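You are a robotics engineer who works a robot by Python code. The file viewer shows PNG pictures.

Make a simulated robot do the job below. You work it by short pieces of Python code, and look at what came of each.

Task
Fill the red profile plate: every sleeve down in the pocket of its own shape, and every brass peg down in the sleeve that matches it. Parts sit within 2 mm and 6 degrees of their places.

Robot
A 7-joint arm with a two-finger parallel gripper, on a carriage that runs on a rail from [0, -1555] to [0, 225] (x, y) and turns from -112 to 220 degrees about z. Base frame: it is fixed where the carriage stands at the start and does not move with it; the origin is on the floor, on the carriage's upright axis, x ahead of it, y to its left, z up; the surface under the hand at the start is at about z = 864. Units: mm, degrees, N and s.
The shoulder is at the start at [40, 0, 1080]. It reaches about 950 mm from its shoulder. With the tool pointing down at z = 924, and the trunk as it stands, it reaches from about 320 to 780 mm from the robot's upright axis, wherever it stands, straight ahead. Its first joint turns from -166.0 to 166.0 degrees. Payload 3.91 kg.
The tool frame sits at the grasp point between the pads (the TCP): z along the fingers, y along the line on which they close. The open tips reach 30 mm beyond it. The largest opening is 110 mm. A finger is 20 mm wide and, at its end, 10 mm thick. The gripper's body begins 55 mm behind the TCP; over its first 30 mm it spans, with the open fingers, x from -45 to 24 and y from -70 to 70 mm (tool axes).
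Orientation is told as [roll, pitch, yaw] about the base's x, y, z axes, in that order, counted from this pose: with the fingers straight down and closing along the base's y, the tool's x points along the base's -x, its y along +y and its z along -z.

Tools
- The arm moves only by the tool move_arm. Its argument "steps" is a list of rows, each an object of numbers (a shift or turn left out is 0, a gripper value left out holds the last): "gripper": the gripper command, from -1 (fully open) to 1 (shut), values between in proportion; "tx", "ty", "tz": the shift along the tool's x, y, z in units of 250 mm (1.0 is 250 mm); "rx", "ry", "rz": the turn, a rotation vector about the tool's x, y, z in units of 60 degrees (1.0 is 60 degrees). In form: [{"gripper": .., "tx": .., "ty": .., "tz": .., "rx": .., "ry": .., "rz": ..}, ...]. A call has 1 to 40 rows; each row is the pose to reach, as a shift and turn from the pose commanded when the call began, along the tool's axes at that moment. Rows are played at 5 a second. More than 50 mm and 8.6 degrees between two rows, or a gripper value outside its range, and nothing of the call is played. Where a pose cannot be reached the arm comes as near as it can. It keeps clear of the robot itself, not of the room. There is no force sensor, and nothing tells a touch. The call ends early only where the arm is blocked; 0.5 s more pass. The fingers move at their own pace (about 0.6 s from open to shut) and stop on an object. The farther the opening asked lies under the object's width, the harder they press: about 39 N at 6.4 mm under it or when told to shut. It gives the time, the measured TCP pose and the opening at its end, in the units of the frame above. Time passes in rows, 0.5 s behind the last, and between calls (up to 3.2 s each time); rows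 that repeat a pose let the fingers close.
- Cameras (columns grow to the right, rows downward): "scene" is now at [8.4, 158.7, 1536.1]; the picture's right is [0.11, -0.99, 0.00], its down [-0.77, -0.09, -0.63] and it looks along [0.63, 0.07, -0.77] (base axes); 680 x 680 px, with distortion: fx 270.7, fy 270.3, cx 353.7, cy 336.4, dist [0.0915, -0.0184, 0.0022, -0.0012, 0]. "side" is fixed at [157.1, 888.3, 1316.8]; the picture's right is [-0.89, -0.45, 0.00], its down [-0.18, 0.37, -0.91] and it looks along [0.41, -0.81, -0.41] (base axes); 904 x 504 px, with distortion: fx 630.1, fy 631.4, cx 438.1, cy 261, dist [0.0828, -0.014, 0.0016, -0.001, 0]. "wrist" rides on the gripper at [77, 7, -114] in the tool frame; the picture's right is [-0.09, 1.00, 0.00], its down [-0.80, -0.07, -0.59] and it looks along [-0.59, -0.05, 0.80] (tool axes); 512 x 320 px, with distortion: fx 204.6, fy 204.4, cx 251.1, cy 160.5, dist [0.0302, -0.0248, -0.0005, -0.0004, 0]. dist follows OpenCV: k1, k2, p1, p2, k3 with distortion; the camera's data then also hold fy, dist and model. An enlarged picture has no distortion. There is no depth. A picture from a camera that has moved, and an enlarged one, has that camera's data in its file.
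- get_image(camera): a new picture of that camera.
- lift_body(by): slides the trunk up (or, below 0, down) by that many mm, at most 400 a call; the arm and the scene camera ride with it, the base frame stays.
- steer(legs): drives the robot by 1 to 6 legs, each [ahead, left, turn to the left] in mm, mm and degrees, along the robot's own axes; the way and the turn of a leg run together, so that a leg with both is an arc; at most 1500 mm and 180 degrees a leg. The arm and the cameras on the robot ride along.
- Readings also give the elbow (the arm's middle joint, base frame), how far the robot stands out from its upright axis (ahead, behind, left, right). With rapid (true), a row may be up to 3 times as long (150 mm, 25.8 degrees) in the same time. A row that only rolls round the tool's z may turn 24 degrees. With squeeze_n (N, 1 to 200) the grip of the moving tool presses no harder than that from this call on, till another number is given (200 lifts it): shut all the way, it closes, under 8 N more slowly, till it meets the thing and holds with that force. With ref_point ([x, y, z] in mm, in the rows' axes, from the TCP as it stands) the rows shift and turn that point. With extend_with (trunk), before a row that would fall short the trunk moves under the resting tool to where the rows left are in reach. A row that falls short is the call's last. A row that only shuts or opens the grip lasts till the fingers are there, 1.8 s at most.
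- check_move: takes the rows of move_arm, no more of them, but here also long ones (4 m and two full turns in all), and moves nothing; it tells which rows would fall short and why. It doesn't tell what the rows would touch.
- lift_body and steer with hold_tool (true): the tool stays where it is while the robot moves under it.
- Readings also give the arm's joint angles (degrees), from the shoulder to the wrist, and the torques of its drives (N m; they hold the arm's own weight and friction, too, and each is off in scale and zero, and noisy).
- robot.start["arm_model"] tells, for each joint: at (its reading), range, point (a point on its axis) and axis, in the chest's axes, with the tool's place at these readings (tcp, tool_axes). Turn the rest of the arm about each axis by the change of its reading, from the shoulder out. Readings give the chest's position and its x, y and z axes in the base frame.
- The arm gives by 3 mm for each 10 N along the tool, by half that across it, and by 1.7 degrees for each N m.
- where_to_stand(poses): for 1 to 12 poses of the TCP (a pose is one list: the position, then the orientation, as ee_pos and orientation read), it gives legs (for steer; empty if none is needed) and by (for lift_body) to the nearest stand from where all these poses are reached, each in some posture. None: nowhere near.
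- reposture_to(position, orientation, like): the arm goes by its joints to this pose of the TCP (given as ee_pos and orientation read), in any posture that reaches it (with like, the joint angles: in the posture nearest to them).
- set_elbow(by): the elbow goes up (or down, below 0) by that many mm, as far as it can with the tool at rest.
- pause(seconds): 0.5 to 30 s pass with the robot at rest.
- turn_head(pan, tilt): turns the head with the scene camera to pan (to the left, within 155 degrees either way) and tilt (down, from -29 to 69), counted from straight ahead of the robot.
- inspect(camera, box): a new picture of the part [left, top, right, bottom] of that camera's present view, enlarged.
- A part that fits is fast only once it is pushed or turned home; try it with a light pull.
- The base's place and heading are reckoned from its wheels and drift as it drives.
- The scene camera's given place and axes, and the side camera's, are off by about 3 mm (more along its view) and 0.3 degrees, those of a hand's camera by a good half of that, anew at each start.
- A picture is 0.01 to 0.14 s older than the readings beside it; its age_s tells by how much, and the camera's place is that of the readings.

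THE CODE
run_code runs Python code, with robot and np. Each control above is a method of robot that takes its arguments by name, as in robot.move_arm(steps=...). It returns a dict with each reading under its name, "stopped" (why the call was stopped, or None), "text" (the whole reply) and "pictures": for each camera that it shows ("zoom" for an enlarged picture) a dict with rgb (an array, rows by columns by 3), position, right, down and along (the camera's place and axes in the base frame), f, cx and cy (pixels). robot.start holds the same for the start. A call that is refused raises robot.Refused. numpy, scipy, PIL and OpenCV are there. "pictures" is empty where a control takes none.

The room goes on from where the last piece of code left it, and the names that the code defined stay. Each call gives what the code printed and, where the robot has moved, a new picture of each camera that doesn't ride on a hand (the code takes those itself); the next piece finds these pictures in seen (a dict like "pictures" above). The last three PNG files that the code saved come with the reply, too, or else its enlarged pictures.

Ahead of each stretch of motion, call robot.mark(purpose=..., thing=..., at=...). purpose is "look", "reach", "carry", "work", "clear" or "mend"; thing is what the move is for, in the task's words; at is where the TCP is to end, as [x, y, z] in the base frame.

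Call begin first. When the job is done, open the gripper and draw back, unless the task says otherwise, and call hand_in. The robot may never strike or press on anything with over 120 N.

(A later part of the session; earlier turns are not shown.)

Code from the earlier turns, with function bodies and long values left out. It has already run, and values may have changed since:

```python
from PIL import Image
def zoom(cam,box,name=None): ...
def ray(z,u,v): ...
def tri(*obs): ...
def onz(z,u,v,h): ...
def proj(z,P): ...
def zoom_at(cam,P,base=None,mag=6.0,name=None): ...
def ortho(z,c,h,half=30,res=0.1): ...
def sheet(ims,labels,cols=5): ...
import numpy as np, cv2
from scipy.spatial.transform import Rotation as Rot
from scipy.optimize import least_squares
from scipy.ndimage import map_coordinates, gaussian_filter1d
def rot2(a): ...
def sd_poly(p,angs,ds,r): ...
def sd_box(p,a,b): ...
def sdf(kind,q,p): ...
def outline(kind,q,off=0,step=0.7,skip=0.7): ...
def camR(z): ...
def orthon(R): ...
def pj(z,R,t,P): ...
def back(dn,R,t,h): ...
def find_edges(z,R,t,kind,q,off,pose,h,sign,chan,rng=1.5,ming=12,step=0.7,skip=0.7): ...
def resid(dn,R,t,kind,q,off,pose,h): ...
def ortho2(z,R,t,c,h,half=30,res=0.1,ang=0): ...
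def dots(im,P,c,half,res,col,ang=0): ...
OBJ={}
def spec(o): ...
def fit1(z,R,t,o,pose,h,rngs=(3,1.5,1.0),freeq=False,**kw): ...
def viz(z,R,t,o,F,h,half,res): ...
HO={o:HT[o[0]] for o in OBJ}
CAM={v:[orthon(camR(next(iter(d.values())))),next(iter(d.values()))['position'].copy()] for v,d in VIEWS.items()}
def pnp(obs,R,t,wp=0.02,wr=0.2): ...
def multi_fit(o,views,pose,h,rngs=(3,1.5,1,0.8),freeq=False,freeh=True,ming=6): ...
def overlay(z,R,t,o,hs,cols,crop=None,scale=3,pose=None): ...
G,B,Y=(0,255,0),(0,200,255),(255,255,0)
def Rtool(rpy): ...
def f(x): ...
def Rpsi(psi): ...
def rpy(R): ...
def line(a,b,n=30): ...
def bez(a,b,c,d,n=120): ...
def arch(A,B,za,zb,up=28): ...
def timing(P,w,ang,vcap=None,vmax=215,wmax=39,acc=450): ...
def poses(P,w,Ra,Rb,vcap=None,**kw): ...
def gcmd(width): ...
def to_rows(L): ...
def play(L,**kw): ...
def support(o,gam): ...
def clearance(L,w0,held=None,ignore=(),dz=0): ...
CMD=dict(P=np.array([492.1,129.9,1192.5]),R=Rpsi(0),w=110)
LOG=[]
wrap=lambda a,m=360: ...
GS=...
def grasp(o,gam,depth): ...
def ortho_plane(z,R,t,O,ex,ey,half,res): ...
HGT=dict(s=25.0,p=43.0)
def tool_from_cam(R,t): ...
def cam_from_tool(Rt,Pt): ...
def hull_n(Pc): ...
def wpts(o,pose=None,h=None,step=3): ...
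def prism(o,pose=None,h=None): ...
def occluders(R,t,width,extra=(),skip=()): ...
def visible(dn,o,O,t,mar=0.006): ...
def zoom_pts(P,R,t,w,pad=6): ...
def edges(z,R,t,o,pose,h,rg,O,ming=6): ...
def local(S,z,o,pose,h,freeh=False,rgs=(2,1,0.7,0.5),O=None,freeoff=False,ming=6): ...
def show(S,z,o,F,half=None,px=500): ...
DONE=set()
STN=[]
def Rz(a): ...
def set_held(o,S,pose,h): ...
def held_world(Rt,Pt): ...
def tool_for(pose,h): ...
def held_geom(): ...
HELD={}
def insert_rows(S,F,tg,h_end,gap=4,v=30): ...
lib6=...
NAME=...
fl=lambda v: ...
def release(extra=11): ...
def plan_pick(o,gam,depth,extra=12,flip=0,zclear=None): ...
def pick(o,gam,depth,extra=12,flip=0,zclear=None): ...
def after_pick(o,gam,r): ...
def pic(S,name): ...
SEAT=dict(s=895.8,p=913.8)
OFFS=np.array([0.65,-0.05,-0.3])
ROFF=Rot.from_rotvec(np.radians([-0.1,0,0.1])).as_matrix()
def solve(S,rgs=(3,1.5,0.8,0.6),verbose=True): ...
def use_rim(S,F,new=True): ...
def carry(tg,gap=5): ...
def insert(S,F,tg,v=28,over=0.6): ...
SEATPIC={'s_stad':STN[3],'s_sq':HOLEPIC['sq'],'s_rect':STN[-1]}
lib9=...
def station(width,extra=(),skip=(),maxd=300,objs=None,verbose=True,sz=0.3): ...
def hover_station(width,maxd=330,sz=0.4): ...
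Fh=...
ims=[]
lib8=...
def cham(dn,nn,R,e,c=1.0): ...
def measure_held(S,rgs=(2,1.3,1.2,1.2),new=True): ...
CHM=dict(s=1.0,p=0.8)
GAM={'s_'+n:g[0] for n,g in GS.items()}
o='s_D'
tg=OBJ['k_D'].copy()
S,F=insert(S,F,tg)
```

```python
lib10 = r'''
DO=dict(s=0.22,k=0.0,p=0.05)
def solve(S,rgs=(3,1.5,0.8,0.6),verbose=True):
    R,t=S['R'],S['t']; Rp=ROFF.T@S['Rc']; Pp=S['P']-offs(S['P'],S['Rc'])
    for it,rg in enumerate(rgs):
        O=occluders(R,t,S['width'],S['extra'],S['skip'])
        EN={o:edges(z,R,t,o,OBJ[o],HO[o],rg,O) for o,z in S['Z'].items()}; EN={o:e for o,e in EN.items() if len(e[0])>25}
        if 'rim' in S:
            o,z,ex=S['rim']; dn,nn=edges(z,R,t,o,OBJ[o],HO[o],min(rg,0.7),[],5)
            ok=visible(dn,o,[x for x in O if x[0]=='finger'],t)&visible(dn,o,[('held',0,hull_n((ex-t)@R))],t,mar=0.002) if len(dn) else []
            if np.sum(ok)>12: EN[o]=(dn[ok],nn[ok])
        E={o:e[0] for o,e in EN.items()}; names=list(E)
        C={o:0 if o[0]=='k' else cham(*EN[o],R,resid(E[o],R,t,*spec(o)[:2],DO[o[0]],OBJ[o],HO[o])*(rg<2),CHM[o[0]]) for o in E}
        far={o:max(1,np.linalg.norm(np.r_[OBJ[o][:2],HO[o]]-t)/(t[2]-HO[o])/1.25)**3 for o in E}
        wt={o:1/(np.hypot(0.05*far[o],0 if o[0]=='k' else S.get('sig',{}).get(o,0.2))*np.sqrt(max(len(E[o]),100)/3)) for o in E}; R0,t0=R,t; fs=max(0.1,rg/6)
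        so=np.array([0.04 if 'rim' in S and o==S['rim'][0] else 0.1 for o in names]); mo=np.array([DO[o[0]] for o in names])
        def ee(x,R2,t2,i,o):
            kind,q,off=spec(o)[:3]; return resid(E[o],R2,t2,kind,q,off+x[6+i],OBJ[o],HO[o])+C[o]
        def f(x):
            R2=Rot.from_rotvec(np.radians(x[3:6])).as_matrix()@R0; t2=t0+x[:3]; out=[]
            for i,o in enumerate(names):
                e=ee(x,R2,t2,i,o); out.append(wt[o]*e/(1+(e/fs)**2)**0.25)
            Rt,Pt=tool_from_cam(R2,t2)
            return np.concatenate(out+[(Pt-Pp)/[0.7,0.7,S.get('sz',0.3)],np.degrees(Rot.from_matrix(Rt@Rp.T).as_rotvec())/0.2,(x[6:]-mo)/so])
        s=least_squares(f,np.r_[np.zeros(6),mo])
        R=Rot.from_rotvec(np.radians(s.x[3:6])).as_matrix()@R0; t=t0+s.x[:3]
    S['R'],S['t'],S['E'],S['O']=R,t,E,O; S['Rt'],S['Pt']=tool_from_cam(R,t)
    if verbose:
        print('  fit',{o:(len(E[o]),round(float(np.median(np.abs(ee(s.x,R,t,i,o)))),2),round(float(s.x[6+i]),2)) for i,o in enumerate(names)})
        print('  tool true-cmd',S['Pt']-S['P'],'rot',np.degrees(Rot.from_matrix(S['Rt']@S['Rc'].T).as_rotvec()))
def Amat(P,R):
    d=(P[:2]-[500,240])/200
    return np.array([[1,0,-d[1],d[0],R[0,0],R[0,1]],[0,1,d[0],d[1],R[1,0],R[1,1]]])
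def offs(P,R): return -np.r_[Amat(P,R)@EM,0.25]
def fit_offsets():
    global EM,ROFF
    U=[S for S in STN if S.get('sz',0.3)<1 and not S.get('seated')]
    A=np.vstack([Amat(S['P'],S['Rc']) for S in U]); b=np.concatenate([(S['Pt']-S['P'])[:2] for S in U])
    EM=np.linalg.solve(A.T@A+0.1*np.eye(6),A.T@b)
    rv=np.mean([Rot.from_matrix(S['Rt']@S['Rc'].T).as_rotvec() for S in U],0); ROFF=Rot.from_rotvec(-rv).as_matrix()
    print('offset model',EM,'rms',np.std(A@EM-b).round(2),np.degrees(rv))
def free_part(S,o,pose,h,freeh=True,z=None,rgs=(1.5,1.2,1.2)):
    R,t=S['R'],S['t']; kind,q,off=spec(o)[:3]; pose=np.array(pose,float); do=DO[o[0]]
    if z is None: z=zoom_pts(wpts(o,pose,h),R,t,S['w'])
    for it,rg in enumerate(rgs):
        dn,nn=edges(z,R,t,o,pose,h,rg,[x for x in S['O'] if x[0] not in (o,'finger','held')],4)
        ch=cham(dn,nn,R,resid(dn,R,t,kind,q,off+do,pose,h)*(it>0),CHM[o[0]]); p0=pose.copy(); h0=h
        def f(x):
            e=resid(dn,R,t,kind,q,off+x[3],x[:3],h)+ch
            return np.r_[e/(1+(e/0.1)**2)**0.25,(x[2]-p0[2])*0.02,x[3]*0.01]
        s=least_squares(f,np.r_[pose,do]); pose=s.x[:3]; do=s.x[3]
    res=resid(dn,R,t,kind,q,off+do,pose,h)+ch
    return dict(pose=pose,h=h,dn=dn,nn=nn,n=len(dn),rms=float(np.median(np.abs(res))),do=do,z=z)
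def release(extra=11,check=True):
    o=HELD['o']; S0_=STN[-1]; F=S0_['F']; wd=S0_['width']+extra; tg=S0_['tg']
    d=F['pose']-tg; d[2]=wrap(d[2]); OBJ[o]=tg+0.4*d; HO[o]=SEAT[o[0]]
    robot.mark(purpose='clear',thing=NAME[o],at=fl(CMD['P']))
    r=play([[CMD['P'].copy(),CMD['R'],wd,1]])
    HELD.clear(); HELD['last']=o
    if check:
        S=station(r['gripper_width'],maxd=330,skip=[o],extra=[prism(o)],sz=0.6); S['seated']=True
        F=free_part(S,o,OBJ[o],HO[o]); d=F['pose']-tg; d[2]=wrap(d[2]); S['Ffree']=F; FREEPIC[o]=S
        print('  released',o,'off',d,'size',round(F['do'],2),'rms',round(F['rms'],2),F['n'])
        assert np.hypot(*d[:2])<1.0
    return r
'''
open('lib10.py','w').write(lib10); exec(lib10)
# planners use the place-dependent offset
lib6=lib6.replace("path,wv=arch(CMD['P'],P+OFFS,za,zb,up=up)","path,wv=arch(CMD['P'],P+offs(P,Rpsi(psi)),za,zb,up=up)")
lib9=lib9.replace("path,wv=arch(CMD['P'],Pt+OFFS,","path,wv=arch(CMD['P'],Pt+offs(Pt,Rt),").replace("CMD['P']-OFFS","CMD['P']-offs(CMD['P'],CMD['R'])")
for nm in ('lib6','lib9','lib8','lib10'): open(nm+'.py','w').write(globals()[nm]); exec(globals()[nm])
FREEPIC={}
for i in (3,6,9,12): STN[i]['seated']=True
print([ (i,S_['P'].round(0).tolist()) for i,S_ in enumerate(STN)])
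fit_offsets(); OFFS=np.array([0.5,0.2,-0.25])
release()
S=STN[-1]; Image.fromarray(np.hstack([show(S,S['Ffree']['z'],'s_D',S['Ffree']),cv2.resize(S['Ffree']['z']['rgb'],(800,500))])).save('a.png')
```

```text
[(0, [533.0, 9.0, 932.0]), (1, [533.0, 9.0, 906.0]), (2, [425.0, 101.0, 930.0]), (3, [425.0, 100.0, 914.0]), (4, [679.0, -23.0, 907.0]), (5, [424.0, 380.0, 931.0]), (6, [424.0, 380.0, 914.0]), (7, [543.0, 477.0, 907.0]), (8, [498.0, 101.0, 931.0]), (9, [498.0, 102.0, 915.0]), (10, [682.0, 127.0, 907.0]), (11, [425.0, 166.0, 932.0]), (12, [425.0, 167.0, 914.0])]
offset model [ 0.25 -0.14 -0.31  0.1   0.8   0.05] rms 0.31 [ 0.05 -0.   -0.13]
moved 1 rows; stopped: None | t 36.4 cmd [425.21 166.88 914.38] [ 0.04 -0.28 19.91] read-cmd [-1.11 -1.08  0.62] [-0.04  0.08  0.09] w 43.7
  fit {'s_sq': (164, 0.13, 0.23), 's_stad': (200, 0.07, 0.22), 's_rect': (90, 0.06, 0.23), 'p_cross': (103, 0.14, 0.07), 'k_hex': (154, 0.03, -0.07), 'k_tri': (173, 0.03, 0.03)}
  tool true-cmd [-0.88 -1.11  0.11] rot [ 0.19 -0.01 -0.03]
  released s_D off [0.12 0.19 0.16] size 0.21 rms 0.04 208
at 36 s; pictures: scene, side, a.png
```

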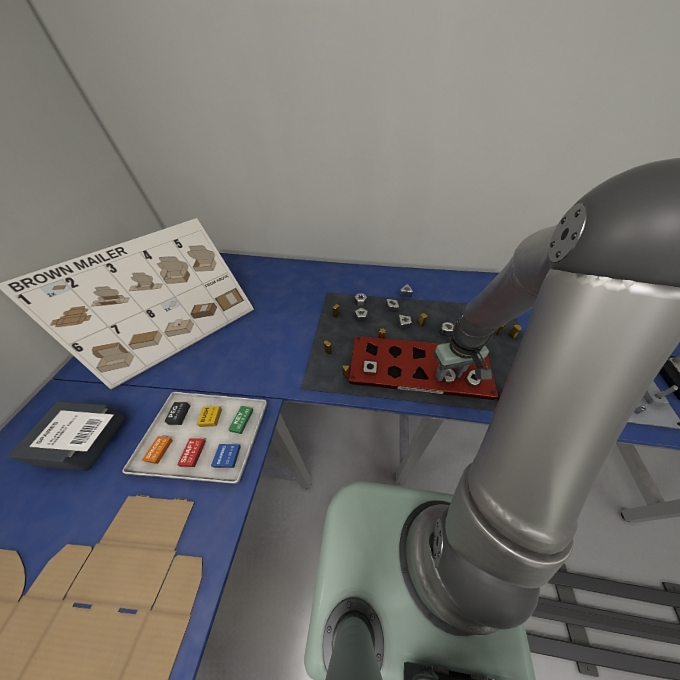

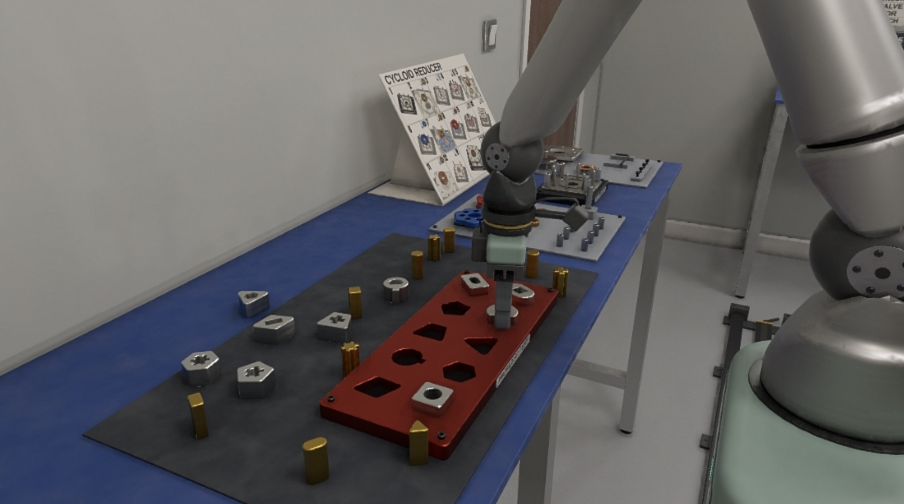

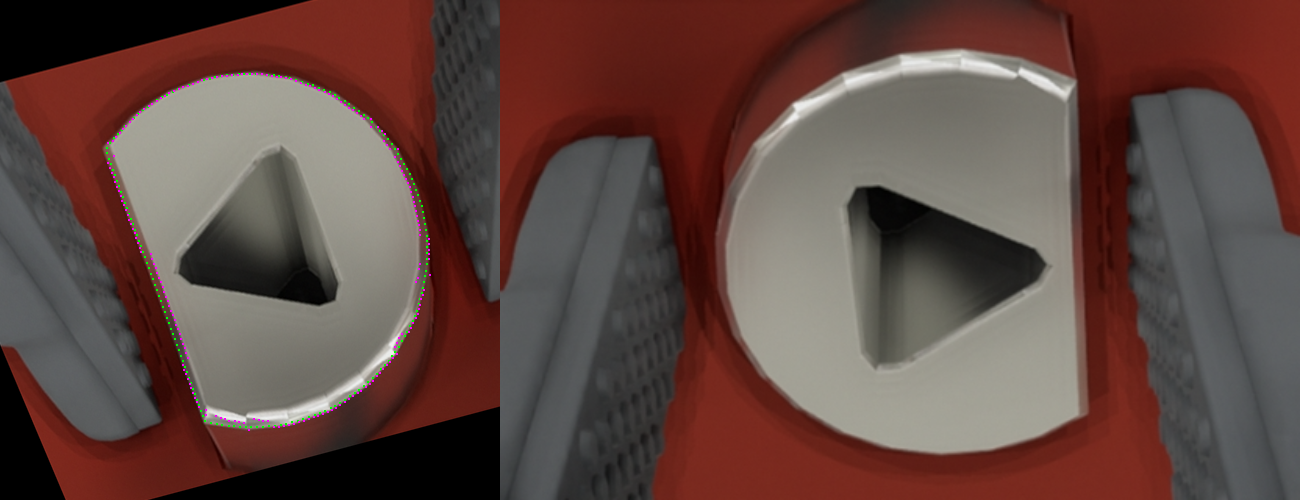

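```python
GAM['s_key']=115
S,F=pick('s_key',115,11.5); pic(S,'a.png')
tg=OBJ['k_key'].copy()
S,F=carry(tg); pic(S,'b.png')
```

```text
plan s_key psi -36.1 up 26 air [(('finger', 's_D'), 11.6), (('finger', 's_stad'), 16.9)] end [(('finger', 'p_sq'), 29.9), (('finger', 'p_hex'), 33.3)]
moved 13 rows; stopped: None | t 40.0 cmd [607.93 146.61 906.65] [ -0.04  -0.03 -35.96] read-cmd [ 0.97 -0.01 -0.45] [-0.06 -0.07  0.26] w 37.1
  fit {'s_tri': (76, 0.05, 0.23), 's_trap': (157, 0.07, 0.23), 's_rect': (193, 0.08, 0.2), 'p_sq': (148, 0.22, 0.03)}
  tool true-cmd [-0.22  0.14  0.41] rot [ 0.03  0.08 -0.03]
  held: seen-expected [0.01 0.04 0.41] size 0.21 n 140 rms 0.06 h 887.6 tilt [-0.  0.] y,ang in grip -0.017983762553130375 0.31
  in tool [ 0.21 -0.07 19.46] closing angle err 0.31 width 37.1 expected 37.4
plan carry 22 24 [(('part', 'plate'), 18.2), (('finger', 'p_sq'), 28.1)] psi 24.7 end [(('finger', 'plate'), 2.4), (('finger', 'p_splA'), 36.1), (('finger', 's_sq'), 40.8)]
moved 13 rows; stopped: None | t 43.3 cmd [496.96 310.97 931.91] [-0.11  0.08 24.82] read-cmd [-0.16 -2.67  0.59] [-0.09 -0.08 -0.12] w 37.1
  fit {'s_sq': (158, 0.14, 0.21), 'p_tri': (125, 0.15, 0.06), 'p_oval': (121, 0.12, 0.05), 'k_rh': (169, 0.04, 0.03), 'k_trap': (236, 0.06, 0.07), 'k_pent': (223, 0.03, 0.01), 'k_hex': (144, 0.04, 0.05)}
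  tool true-cmd [-0.52 -1.24  0.42] rot [ 0.03 -0.1  -0.26]
  held: seen-expected [-0.03 -0.07  2.37] size 0.19 n 142 rms 0.04 h 912.87 tilt [-0.1   0.02] y,ang in grip -0.06603744651094115 2.68
  before rim [0.13 0.92]
  fit {'s_sq': (220, 0.12, 0.21), 'p_tri': (125, 0.21, 0.06), 'p_oval': (116, 0.1, 0.06), 'k_rh': (167, 0.06, 0.02), 'k_trap': (232, 0.06, 0.08), 'k_pent': (223, 0.03, 0.01), 'k_hex': (144, 0.04, 0.09), 'k_key': (66, 0.17, 0.02)}
  tool true-cmd [-0.47 -1.2   0.42] rot [ 0.02 -0.06 -0.27]
  held: seen-expected [-0.03 -0.07  2.35] size 0.18 n 142 rms 0.04 h 912.87 tilt [-0.06  0.04] y,ang in grip -0.06593557469438492 2.66
  to go [ 0.09  0.89 -2.21]
at 43 s; pictures: scene, side, a.png, b.png
```

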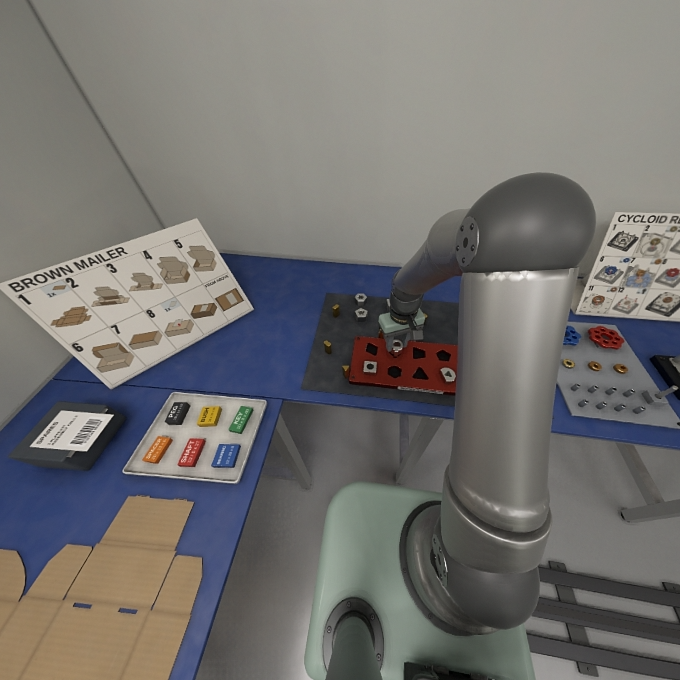

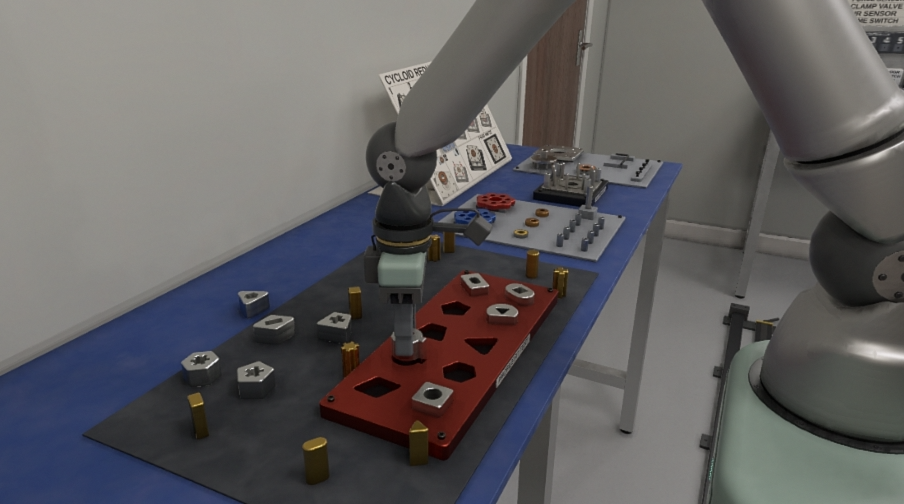

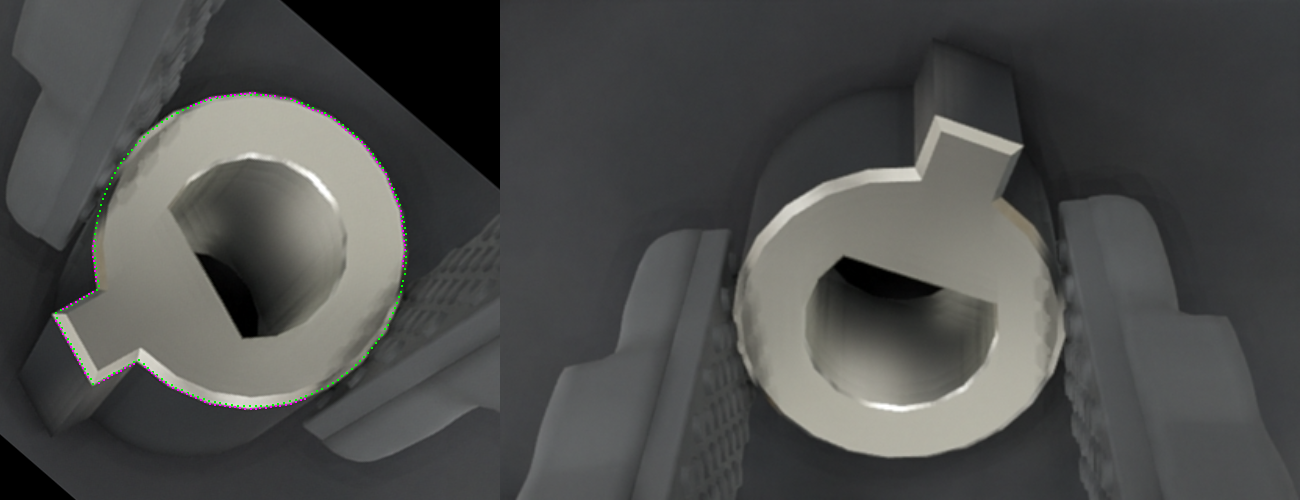

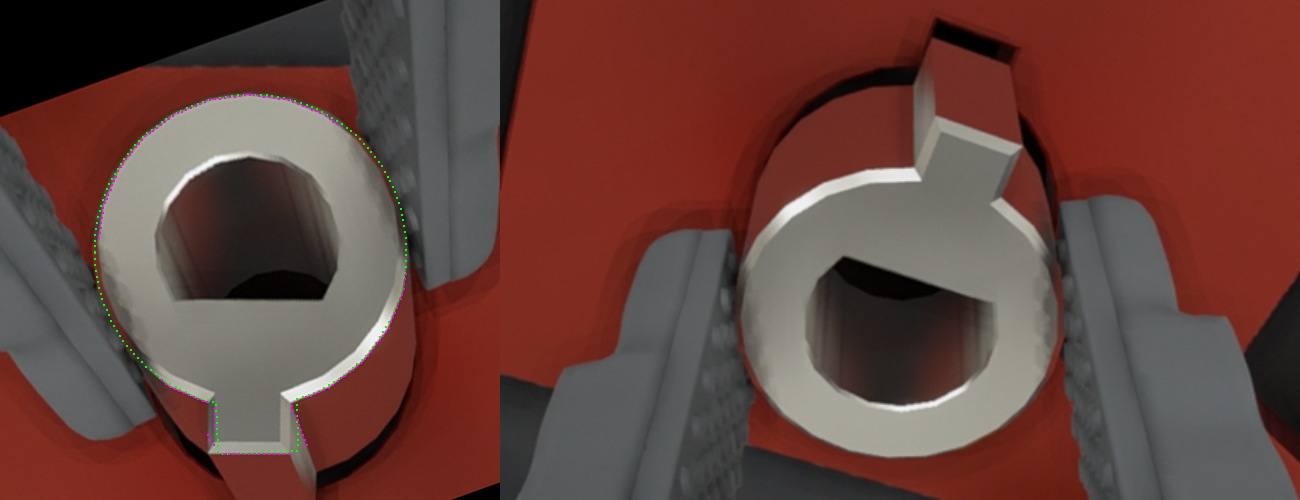

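```python
pose0,h0,_=held_world(S['Rt'],S['Pt'])
Fh=local(S,S['zh'],'h_key',np.r_[pose0[:2],180],h0+0.55,O=[],freeoff=True,ming=4)
print('expected',pose0,'hole',Fh['pose'],Fh['do'],Fh['rms'])
E=back(Fh['dn'],S['R'],S['t'],h0+0.55); m=(E[:,0]<pose0[0]-5.3)&(np.abs(E[:,1]-pose0[1])<7)
print('flat heading',180-np.degrees(np.arctan(np.polyfit(E[m,1],E[m,0],1)[0])),m.sum())
assert abs(pose0[2]%360-180)<1
F['pose'][2]=pose0[2]; S['togo'][2]=wrap(tg[2]-pose0[2]); print(S['togo'])
lib8=lib8.replace("sa=1e3 if o in('s_key','p_rnd') else 0.25","sa=1e3 if o in('s_key','p_rnd') and 'a' not in HELD else 0.25 if 'a' not in HELD else 0.1").replace("wrap(x[2]+gam-90-psi-0.1,180)/sa","wrap(x[2]+gam-90-psi-HELD.get('a',0.1),180)/sa")
lib6=lib6.replace("    set_held(o,S,F['pose'],F['h'])\n","    set_held(o,S,F['pose'],F['h']); HELD['a']=wrap(F['pose'][2]+gam-90-rpy(S['Rt'])[2],180)\n")
for nm in ('lib6','lib9','lib8','lib10'): open(nm+'.py','w').write(globals()[nm]); exec(globals()[nm])
HELD['a']=0.31
```

```text
expected [496.34 309.58 179.86] hole [496.68 309.51 179.88] -0.19782206148068493 0.11358557436109074
flat heading 179.8226655093652 35
[0.09 0.89 0.14]
at 43 s; pictures: none, as the robot has not moved
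```

```python
S,F=insert(S,F,tg); pic(S,'a.png'); assert S['ok']
release()
GAM['s_hex']=120
S,F=pick('s_hex',120,11.5); pic(S,'b.png')
```

```text
moved 6 rows; stopped: None | t 44.7 cmd [497.07 311.85 914.25] [-0.05  0.12 24.96] read-cmd [ 0.33 -0.95  0.95] [-0.15 -0.02 -0.26] w 37.1
  fit {'s_sq': (158, 0.17, 0.22), 'p_oval': (119, 0.15, 0.05), 'k_rh': (166, 0.05, 0.03), 'k_trap': (236, 0.06, 0.04), 'k_pent': (223, 0.03, -0.02), 'k_hex': (154, 0.04, 0.05)}
  tool true-cmd [-0.25 -1.27  2.73] rot [ 0.02 -0.05 -0.41]
  held: seen-expected [-0.02 -0.07  0.  ] size 0.17 n 142 rms 0.03 h 897.52 tilt [ 0.01 -0.01] y,ang in grip -0.06841342974600369 0.31
  SEATED? off [ 0.23 -0.06 -0.13] h-seat 1.72
Traceback (most recent call last):
  File "code34", line 2, in <module>
    S,F=insert(S,F,tg); pic(S,'a.png'); assert S['ok']
                                               ~^^^^^^
AssertionError
at 45 s; pictures: scene, side, a.png
```

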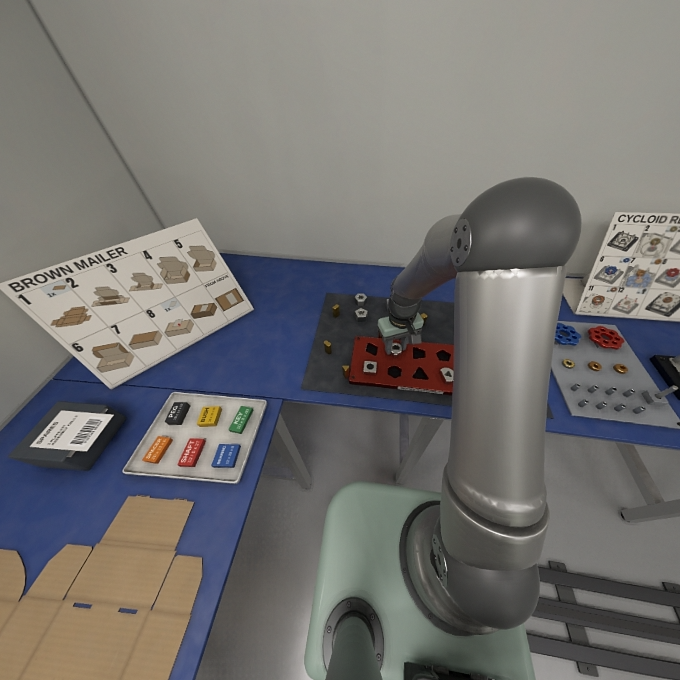

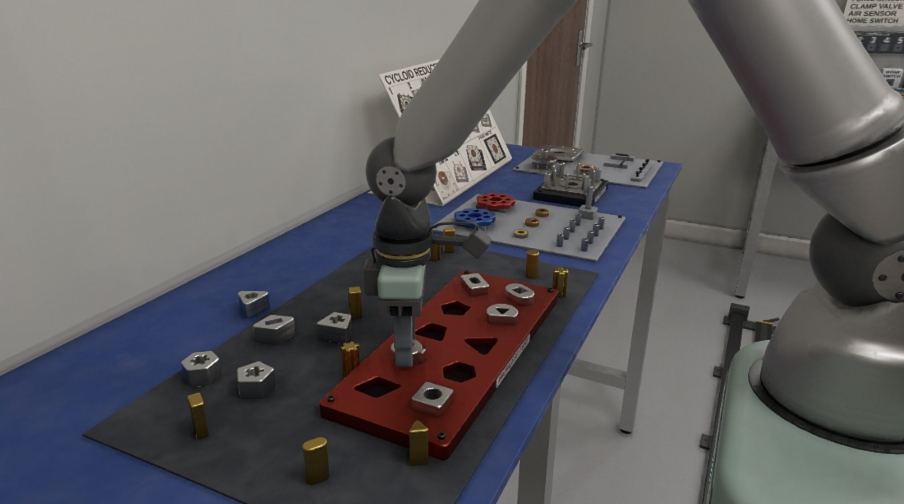

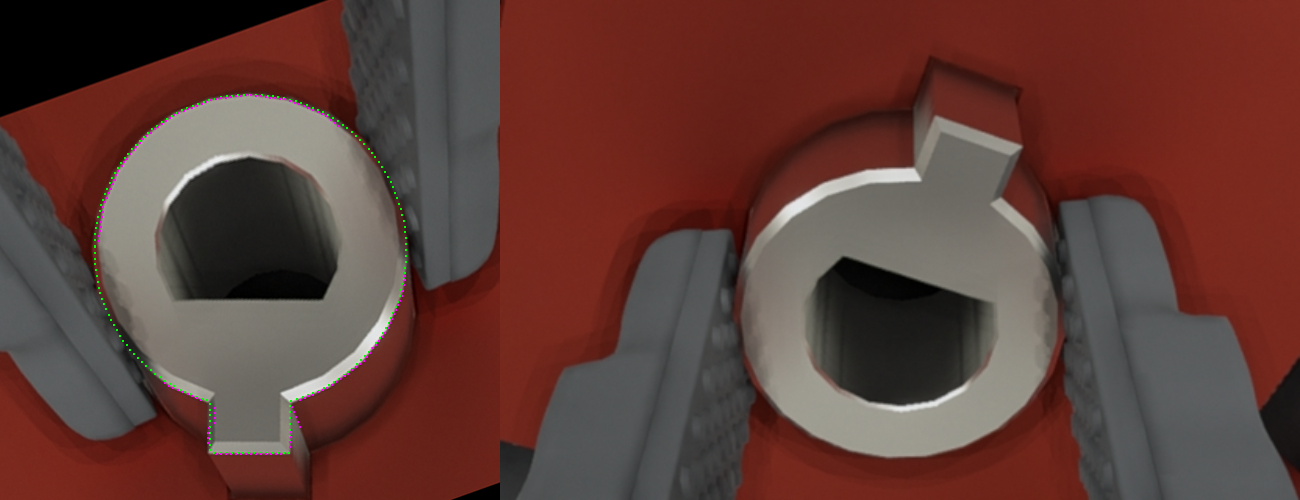

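```python
Sold=S
S=hover_station(37.1,sz=5); F=measure_held(S); print('h-seat',F['h']-SEAT['s'])
print(Sold['w']['position'],S['w']['position'],Sold['w']['age_s'],S['w']['age_s'])
print([ (round(float(l['P'][2]),1),l['r']['joint torques']) for l in LOG[-4:]])
for o in ('k_trap','k_pent','k_rh'):
    print(o,np.abs(Sold['Z'][o]['rgb'].astype(float)-S['Z'][o]['rgb']).mean())
sd=robot.get_image(camera='side')['pictures']['side']
z=zoom_at('side',[496,310,893],sd)
im=overlay(z,*CAM['D1'],'s_key',[895.8,882.7],[G,B],pose=OBJ['k_key'])
z2=zoom_at('side',[424,380,893],sd)
im2=overlay(z2,*CAM['D1'],'s_sq',[895.8,882.7],[G,B],pose=OBJ['k_sq'])
Image.fromarray(np.hstack([im,im2])).resize((1500,750)).save('a.png')
```

```text
fit {'s_sq': (158, 0.17, 0.22), 'p_oval': (118, 0.14, 0.05), 'k_rh': (166, 0.05, 0.03), 'k_trap': (236, 0.06, 0.04), 'k_pent': (223, 0.03, -0.02), 'k_hex': (157, 0.05, 0.05)}
  tool true-cmd [-0.25 -1.27  2.73] rot [ 0.02 -0.06 -0.41]
  held: seen-expected [-0.02 -0.07  0.  ] size 0.18 n 142 rms 0.03 h 897.52 tilt [ 0.01 -0.01] y,ang in grip -0.06857876492573985 0.31
h-seat 1.7151964974181055
[ 424.7  285.9 1030.2] [ 424.7  285.9 1030.2] 0.134 0.134
[(914.4, [0.43, -14.0, 1.12, -4.93, 0.1, -0.03, -0.23]), (906.6, [-0.25, -22.21, -1.18, -6.86, 0.05, 0.03, -0.21]), (931.9, [0.67, -17.31, 0.93, -5.87, 0.04, 0.01, -0.2]), (914.2, [0.82, -18.25, 0.95, -5.15, 0.03, -0.03, -0.22])]
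k_trap 0.8871785481770833
k_pent 3.413421630859375
k_rh 2.7088277180989584
at 45 s; pictures: a.png
```

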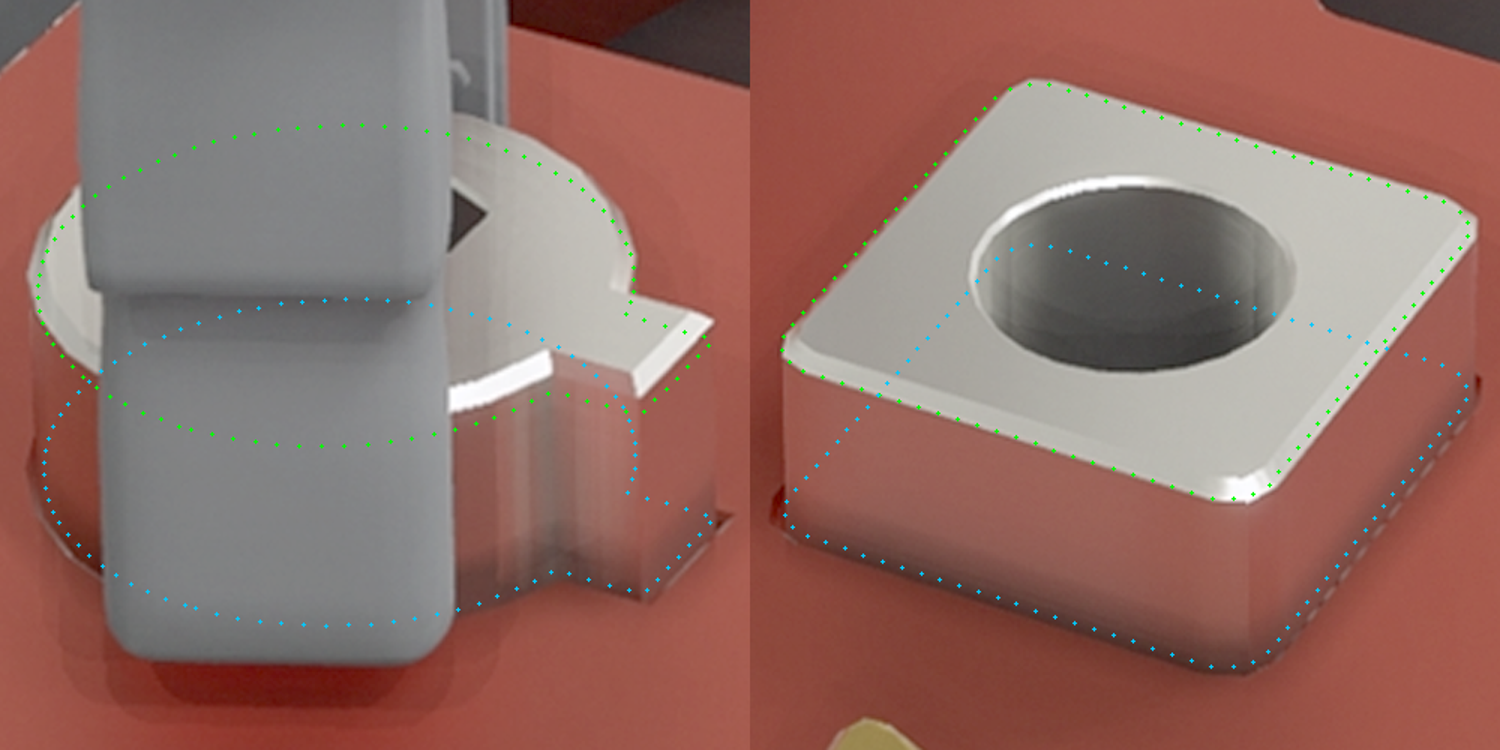

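```python
S['tg']=tg.copy(); S['seated']=True
lib9=lib9.replace("abs(F['h']-SEAT[o[0]])<0.9","-0.9<F['h']-SEAT[o[0]]<2.2")
for nm in ('lib6','lib9','lib8','lib10'): open(nm+'.py','w').write(globals()[nm]); exec(globals()[nm])
release()
sd=robot.get_image(camera='side')['pictures']['side']
z=zoom_at('side',[496,310,893],sd)
im=overlay(z,*CAM['D1'],'s_key',[895.8,882.7],[G,B],pose=OBJ['k_key'])
S=STN[-1]
Image.fromarray(np.hstack([im,show(S,S['Ffree']['z'],'s_key',S['Ffree'])])).resize((1500,750)).save('a.png')
```

```text
moved 1 rows; stopped: None | t 45.2 cmd [497.07 311.85 914.25] [-0.05  0.12 24.96] read-cmd [ 0.33 -1.05  0.85] [-0.15 -0.12 -0.26] w 47.9
  fit {'s_sq': (138, 0.17, 0.22), 'p_oval': (119, 0.11, 0.05), 'k_rh': (129, 0.05, 0.0), 'k_trap': (236, 0.05, 0.04), 'k_pent': (223, 0.04, -0.02), 'k_hex': (157, 0.04, 0.06)}
  tool true-cmd [-0.3  -1.34  1.09] rot [ 0.03 -0.07 -0.42]
  released s_key off [ 0.24 -0.12  2.03] size 0.18 rms 0.04 208
at 45 s; pictures: scene, side, a.png
```

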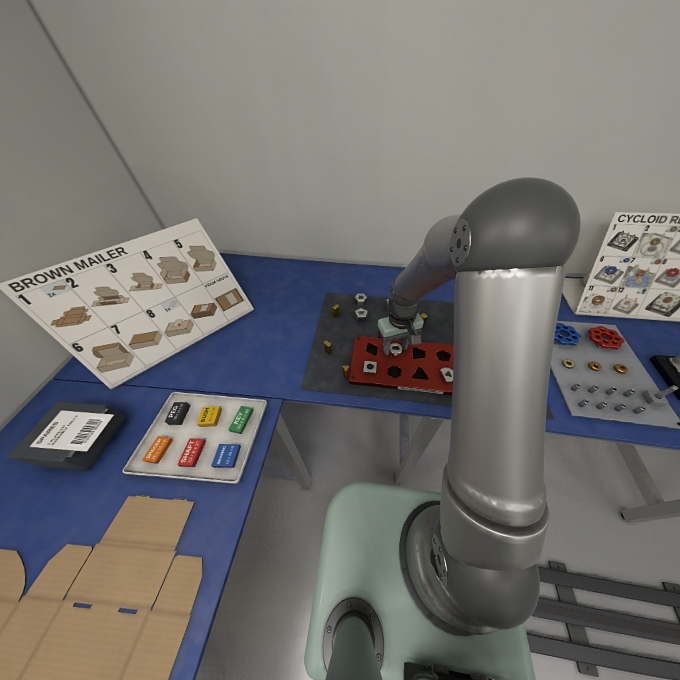

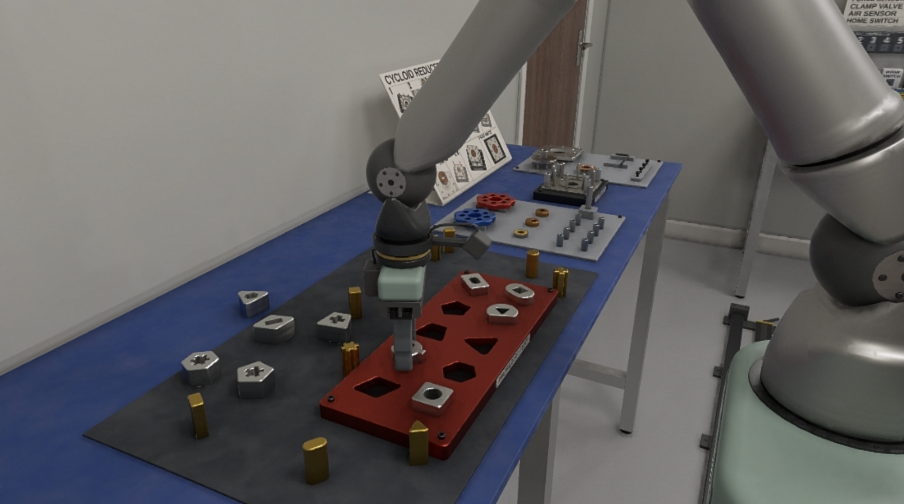

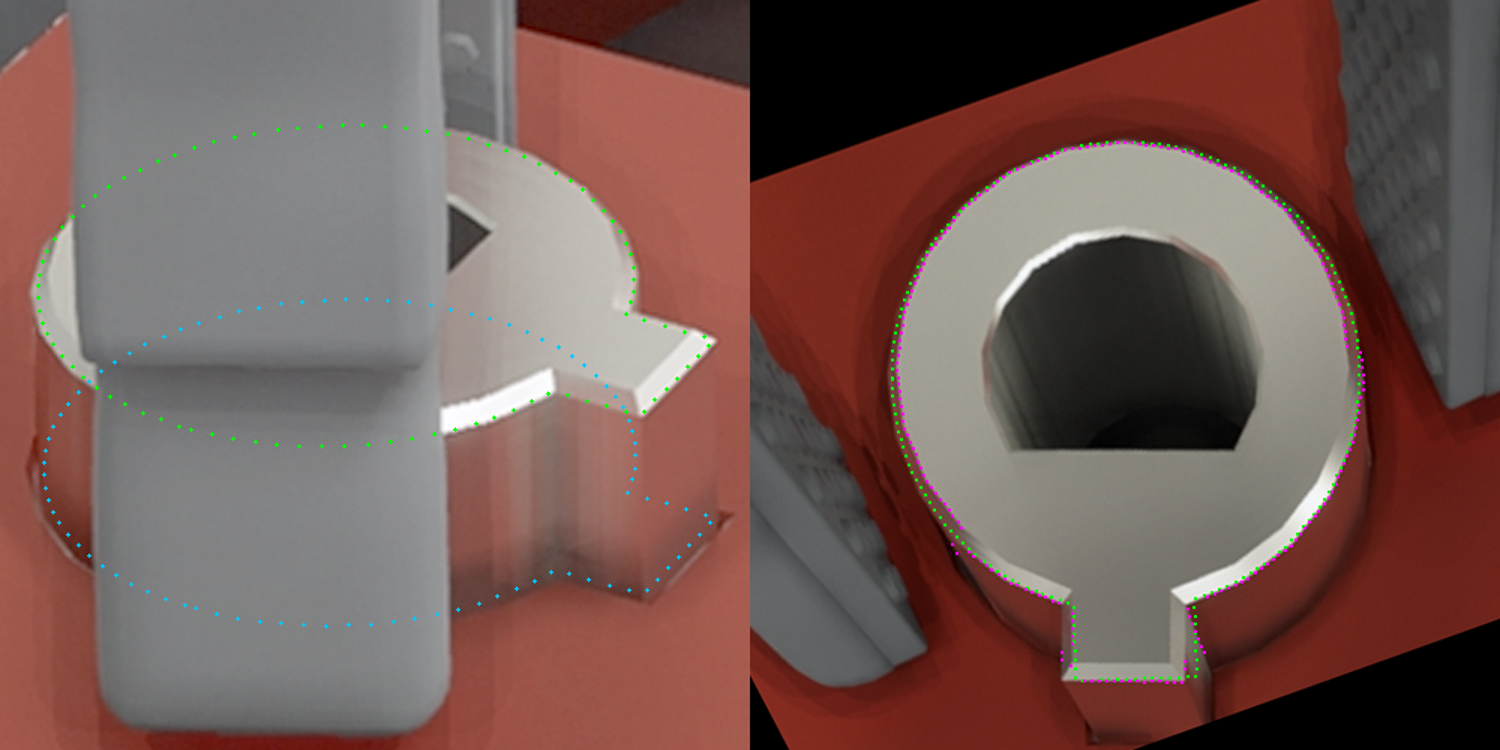

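```python
fit_offsets()
GAM['s_hex']=120
S,F=pick('s_hex',120,11.5); pic(S,'a.png')
tg=OBJ['k_hex'].copy(); tg[2]=-30
S,F=carry(tg); pic(S,'b.png')
```

```text
offset model [ 0.36 -0.28 -0.28  0.03  0.91  0.1 ] rms 0.32 [ 0.05  0.   -0.14]
plan s_hex psi 37.3 up 26 air [(('finger', 'p_splA'), 10.0), (('finger', 's_key'), 10.9)] end [(('finger', 's_pent'), 28.6), (('finger', 'p_rect'), 52.9)]
moved 12 rows; stopped: None | t 48.3 cmd [712.52 435.8  906.65] [-0.04  0.03 37.45] read-cmd [-0.52 -0.5   0.45] [0.04 0.07 0.25] w 37.5
  fit {'s_tri': (94, 0.29, 0.24), 's_pent': (158, 0.05, 0.22), 's_rh': (130, 0.08, 0.22), 'p_rect': (130, 0.26, 0.05)}
  tool true-cmd [-0.23 -1.91  0.44] rot [ 0.02  0.05 -0.21]
  held: seen-expected [ 0.48 -0.58 -0.04] size 0.13 n 133 rms 0.03 h 887.6 tilt [-0. -0.] y,ang in grip -0.06596208665686086 0.04
  in tool [-0.68 -0.12 19.49] closing angle err 0.04 width 37.5 expected 37.8
plan carry 38 28 [(('part', 's_key'), 12.5), (('part', 'p_splA'), 12.7)] psi -0.0 end [(('finger', 'plate'), 2.5), (('finger', 's_sq'), 17.4), (('finger', 's_key'), 38.5)]
moved 13 rows; stopped: None | t 51.3 cmd [424.2  310.58 931.94] [-0.04  0.06  0.1 ] read-cmd [ 0.2  -1.38 -0.44] [ 0.04 -0.06  0.  ] w 37.5
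  fit {'s_D': (143, 0.19, 0.23), 's_key': (77, 0.09, 0.22), 's_sq': (223, 0.04, 0.2), 's_stad': (114, 0.1, 0.21), 's_rect': (115, 0.08, 0.23), 'p_tri': (137, 0.14, 0.07), 'p_oval': (113, 0.15, 0.05), 'k_pent': (101, 0.03, -0.04), 'k_tri': (221, 0.02, 0.06)}
  tool true-cmd [-0.62 -1.19  0.66] rot [ 0.04 -0.04 -0.22]
  held: seen-expected [-0.01  0.01 -0.01] size 0.12 n 135 rms 0.03 h 913.11 tilt [-0.04  0.  ] y,ang in grip -0.052234548775397155 0.03
  before rim [0.16 1.12]
  fit {'s_D': (117, 0.19, 0.22), 's_key': (77, 0.11, 0.22), 's_sq': (223, 0.07, 0.21), 's_stad': (109, 0.09, 0.21), 's_rect': (91, 0.1, 0.23), 'p_tri': (137, 0.1, 0.08), 'p_oval': (85, 0.28, 0.05), 'k_pent': (101, 0.03, -0.03), 'k_tri': (221, 0.03, 0.07), 'k_hex': (75, 0.05, 0.02)}
  tool true-cmd [-0.5  -1.2   0.58] rot [ 0.03 -0.02 -0.26]
  held: seen-expected [-0.01  0.01 -0.01] size 0.12 n 135 rms 0.03 h 913.03 tilt [-0.02  0.02] y,ang in grip -0.05283117539975131 0.03
  to go [0.04 1.13 0.13]
at 51 s; pictures: scene, side, a.png, b.png
```

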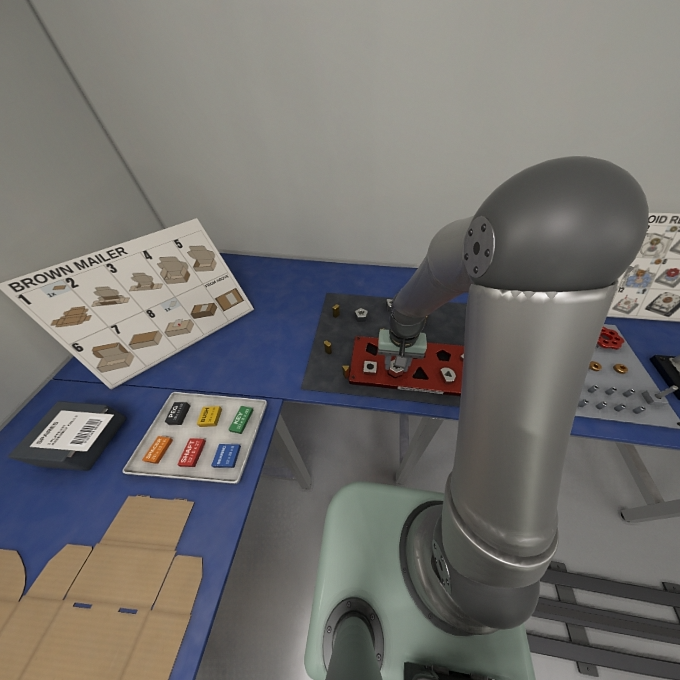

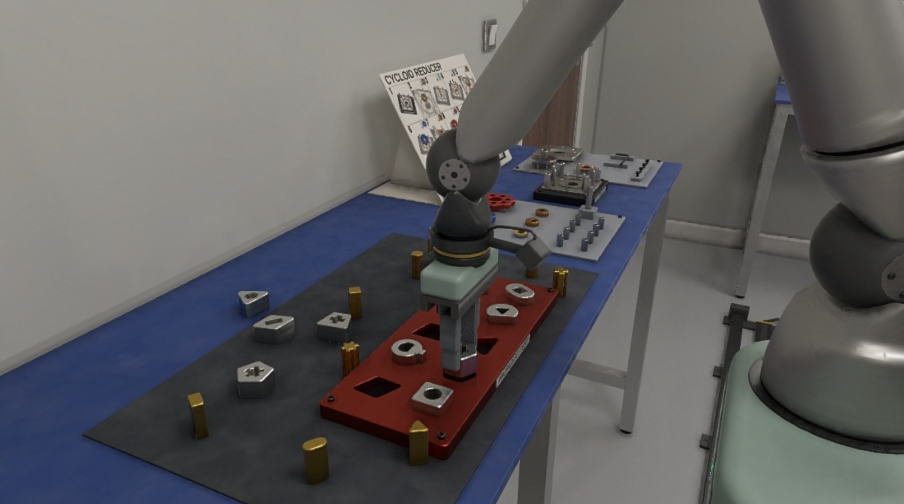

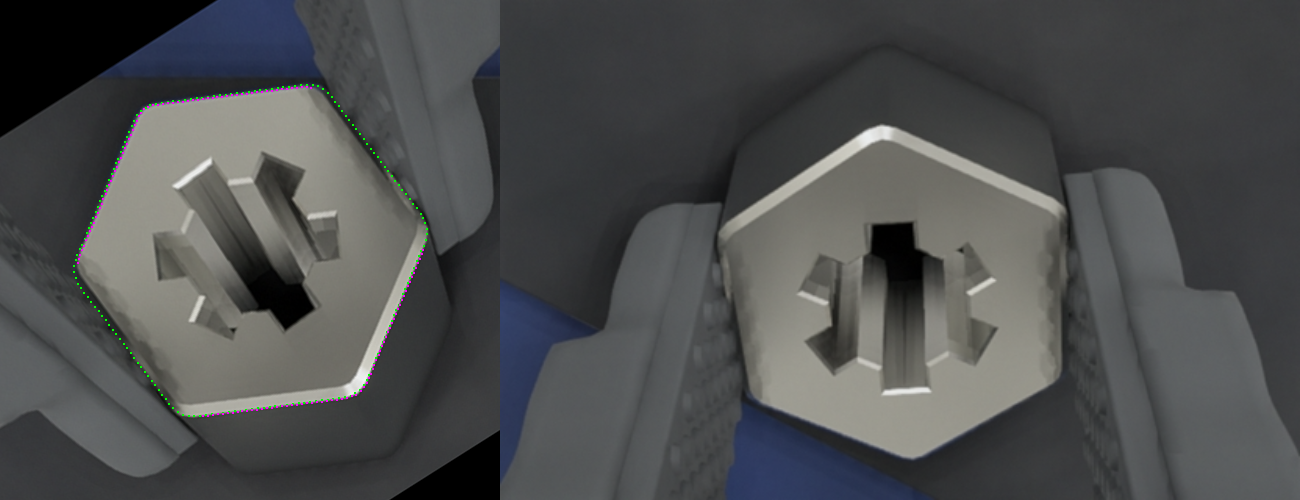

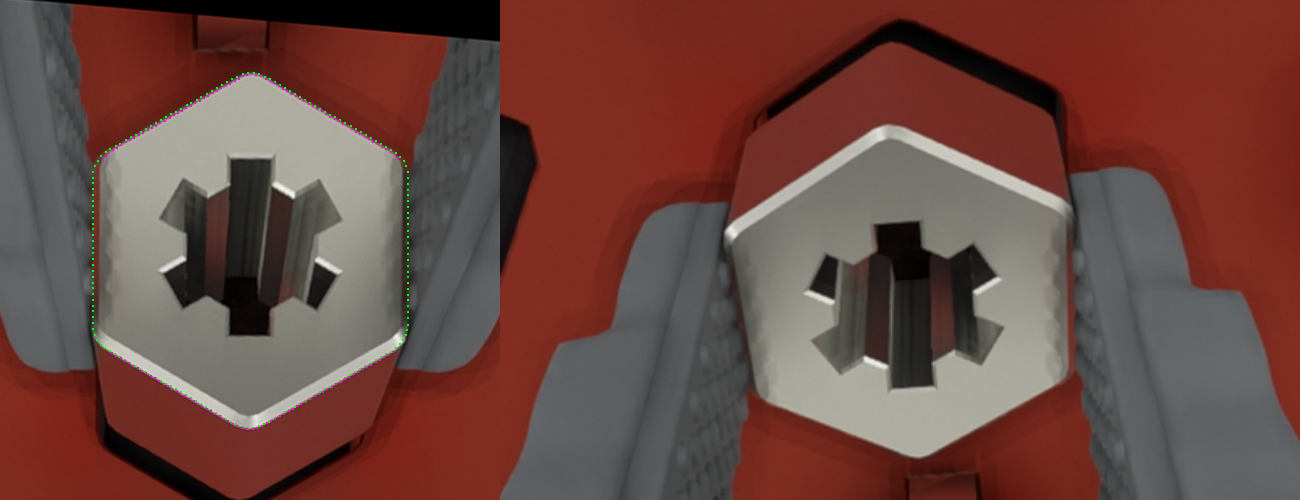

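```python
lib10=lib10.replace("    EM=np.linalg.solve(A.T@A+0.1*np.eye(6),A.T@b)\n","    wq=np.repeat(0.8**np.arange(len(U))[::-1],2); EM=np.linalg.solve(A.T@(A*wq[:,None])+np.diag([.02,.02,.5,.5,.5,.5]),A.T@(b*wq)+0.5*np.array([0,0,-0.25,0,0.5,0]))\n").replace("Amat(P,R)@EM,0.25]","Amat(P,R)@EM,0.4]")
for nm in ('lib6','lib9','lib8','lib10'): open(nm+'.py','w').write(globals()[nm]); exec(globals()[nm])
fit_offsets()
S,F=insert(S,F,tg,over=0.8); pic(S,'a.png'); assert S['ok']
release()
S,F=pick('s_pent',72,11.5); pic(S,'b.png')
tg=OBJ['k_pent'].copy()
S,F=carry(tg); pic(S,'c.png')
```

```text
offset model [ 0.32 -0.64 -0.19 -0.19  0.86 -0.04] rms 0.41 [ 0.04  0.   -0.15]
moved 6 rows; stopped: None | t 52.7 cmd [424.25 311.7  913.91] [-0.02  0.08  0.23] read-cmd [ 0.05 -1.4   1.59] [ 0.02 -0.08 -0.13] w 37.5
  fit {'s_D': (147, 0.18, 0.22), 's_sq': (223, 0.03, 0.21), 's_rect': (164, 0.08, 0.23), 'p_tri': (134, 0.13, 0.07), 'p_oval': (113, 0.08, 0.05), 'k_tri': (223, 0.02, 0.07)}
  tool true-cmd [-0.44 -1.2   1.89] rot [ 0.06 -0.02 -0.28]
  held: seen-expected [-0.01  0.01 -0.01] size 0.12 n 135 rms 0.03 h 896.31 tilt [-0.   -0.03] y,ang in grip -0.05158088642655332 0.03
  SEATED? off [ 0.06  0.01 -0.02] h-seat 0.51
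moved 1 rows; stopped: None | t 53.3 cmd [424.25 311.7  913.91] [-0.02  0.08  0.23] read-cmd [ 0.15 -1.3  -0.71] [ 0.02  0.02 -0.13] w 48.4
  fit {'s_D': (143, 0.18, 0.22), 's_sq': (212, 0.04, 0.21), 's_rect': (185, 0.08, 0.23), 'p_tri': (135, 0.13, 0.07), 'p_oval': (116, 0.09, 0.05), 'k_tri': (211, 0.02, 0.06)}
  tool true-cmd [-0.51 -1.25  0.44] rot [ 0.05 -0.03 -0.29]
  released s_hex off [ 0.21 -0.04 -0.36] size 0.15 rms 0.02 215
plan s_pent psi -9.5 up 26 air [(('finger', 'p_splA'), 9.2), (('finger', 's_hex'), 9.7)] end [(('finger', 'p_rect'), 30.5), (('finger', 'p_splA'), 43.0)]
moved 12 rows; stopped: None | t 56.3 cmd [638.33 428.22 906.5 ] [-0.04 -0.01 -9.38] read-cmd [ 0.87 -1.52 -1.1 ] [ 0.24 -0.19 -0.02] w 39.7
  fit {'s_trap': (183, 0.17, 0.21), 'p_rect': (160, 0.11, 0.03), 'p_splA': (119, 0.08, 0.06), 'p_sq': (75, 0.23, 0.04)}
  tool true-cmd [-1.2  -0.66  0.18] rot [ 0.19 -0.02 -0.14]
  held: seen-expected [0.02 0.1  0.14] size 0.2 n 152 rms 0.05 h 887.6 tilt [-0. -0.] y,ang in grip 0.03700935569566755 0.13
  in tool [-0.75 -1.79 19.08] closing angle err 0.13 width 39.7 expected 40.5
plan carry 38 28 [(('part', 'p_splA'), 14.6), (('part', 'plate'), 20.3)] psi -18.1 end [(('finger', 'plate'), 2.0), (('finger', 's_rect'), 9.7), (('finger', 's_D'), 36.6)]
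moved 13 rows; stopped: None | t 59.3 cmd [496.79 172.63 931.38] [  0.11  -0.01 -17.98] read-cmd [ 0.41 -1.43 -1.28] [-0.01 -0.19  0.18] w 39.7
  fit {'s_D': (106, 0.22, 0.24), 's_key': (200, 0.13, 0.22), 's_stad': (208, 0.09, 0.23), 's_rect': (137, 0.15, 0.23), 'p_rnd': (104, 0.1, 0.05), 'k_trap': (236, 0.04, 0.09)}
  tool true-cmd [-0.18 -1.36 -0.11] rot [ 0.06 -0.11 -0.03]
  held: seen-expected [-0.07 -0.07 -0.  ] size 0.16 n 165 rms 0.01 h 912.19 tilt [-0.11 -0.02] y,ang in grip -0.05134967101940169 0.13
  before rim [-0.35  1.07]
  fit {'s_D': (70, 0.1, 0.23), 's_key': (196, 0.1, 0.22), 's_stad': (193, 0.13, 0.23), 's_rect': (101, 0.15, 0.2), 'p_rnd': (110, 0.13, 0.04), 'k_trap': (236, 0.03, 0.09), 'k_pent': (88, 0.03, 0.03)}
  tool true-cmd [-0.15 -1.39 -0.06] rot [ 0.06 -0.14  0.02]
  held: seen-expected [-0.07 -0.07 -0.  ] size 0.17 n 165 rms 0.01 h 912.24 tilt [-0.15 -0.02] y,ang in grip -0.052939669236023085 0.13
  to go [-0.4   1.1  -0.17]
at 59 s; pictures: scene, side, a.png, b.png, c.png
```

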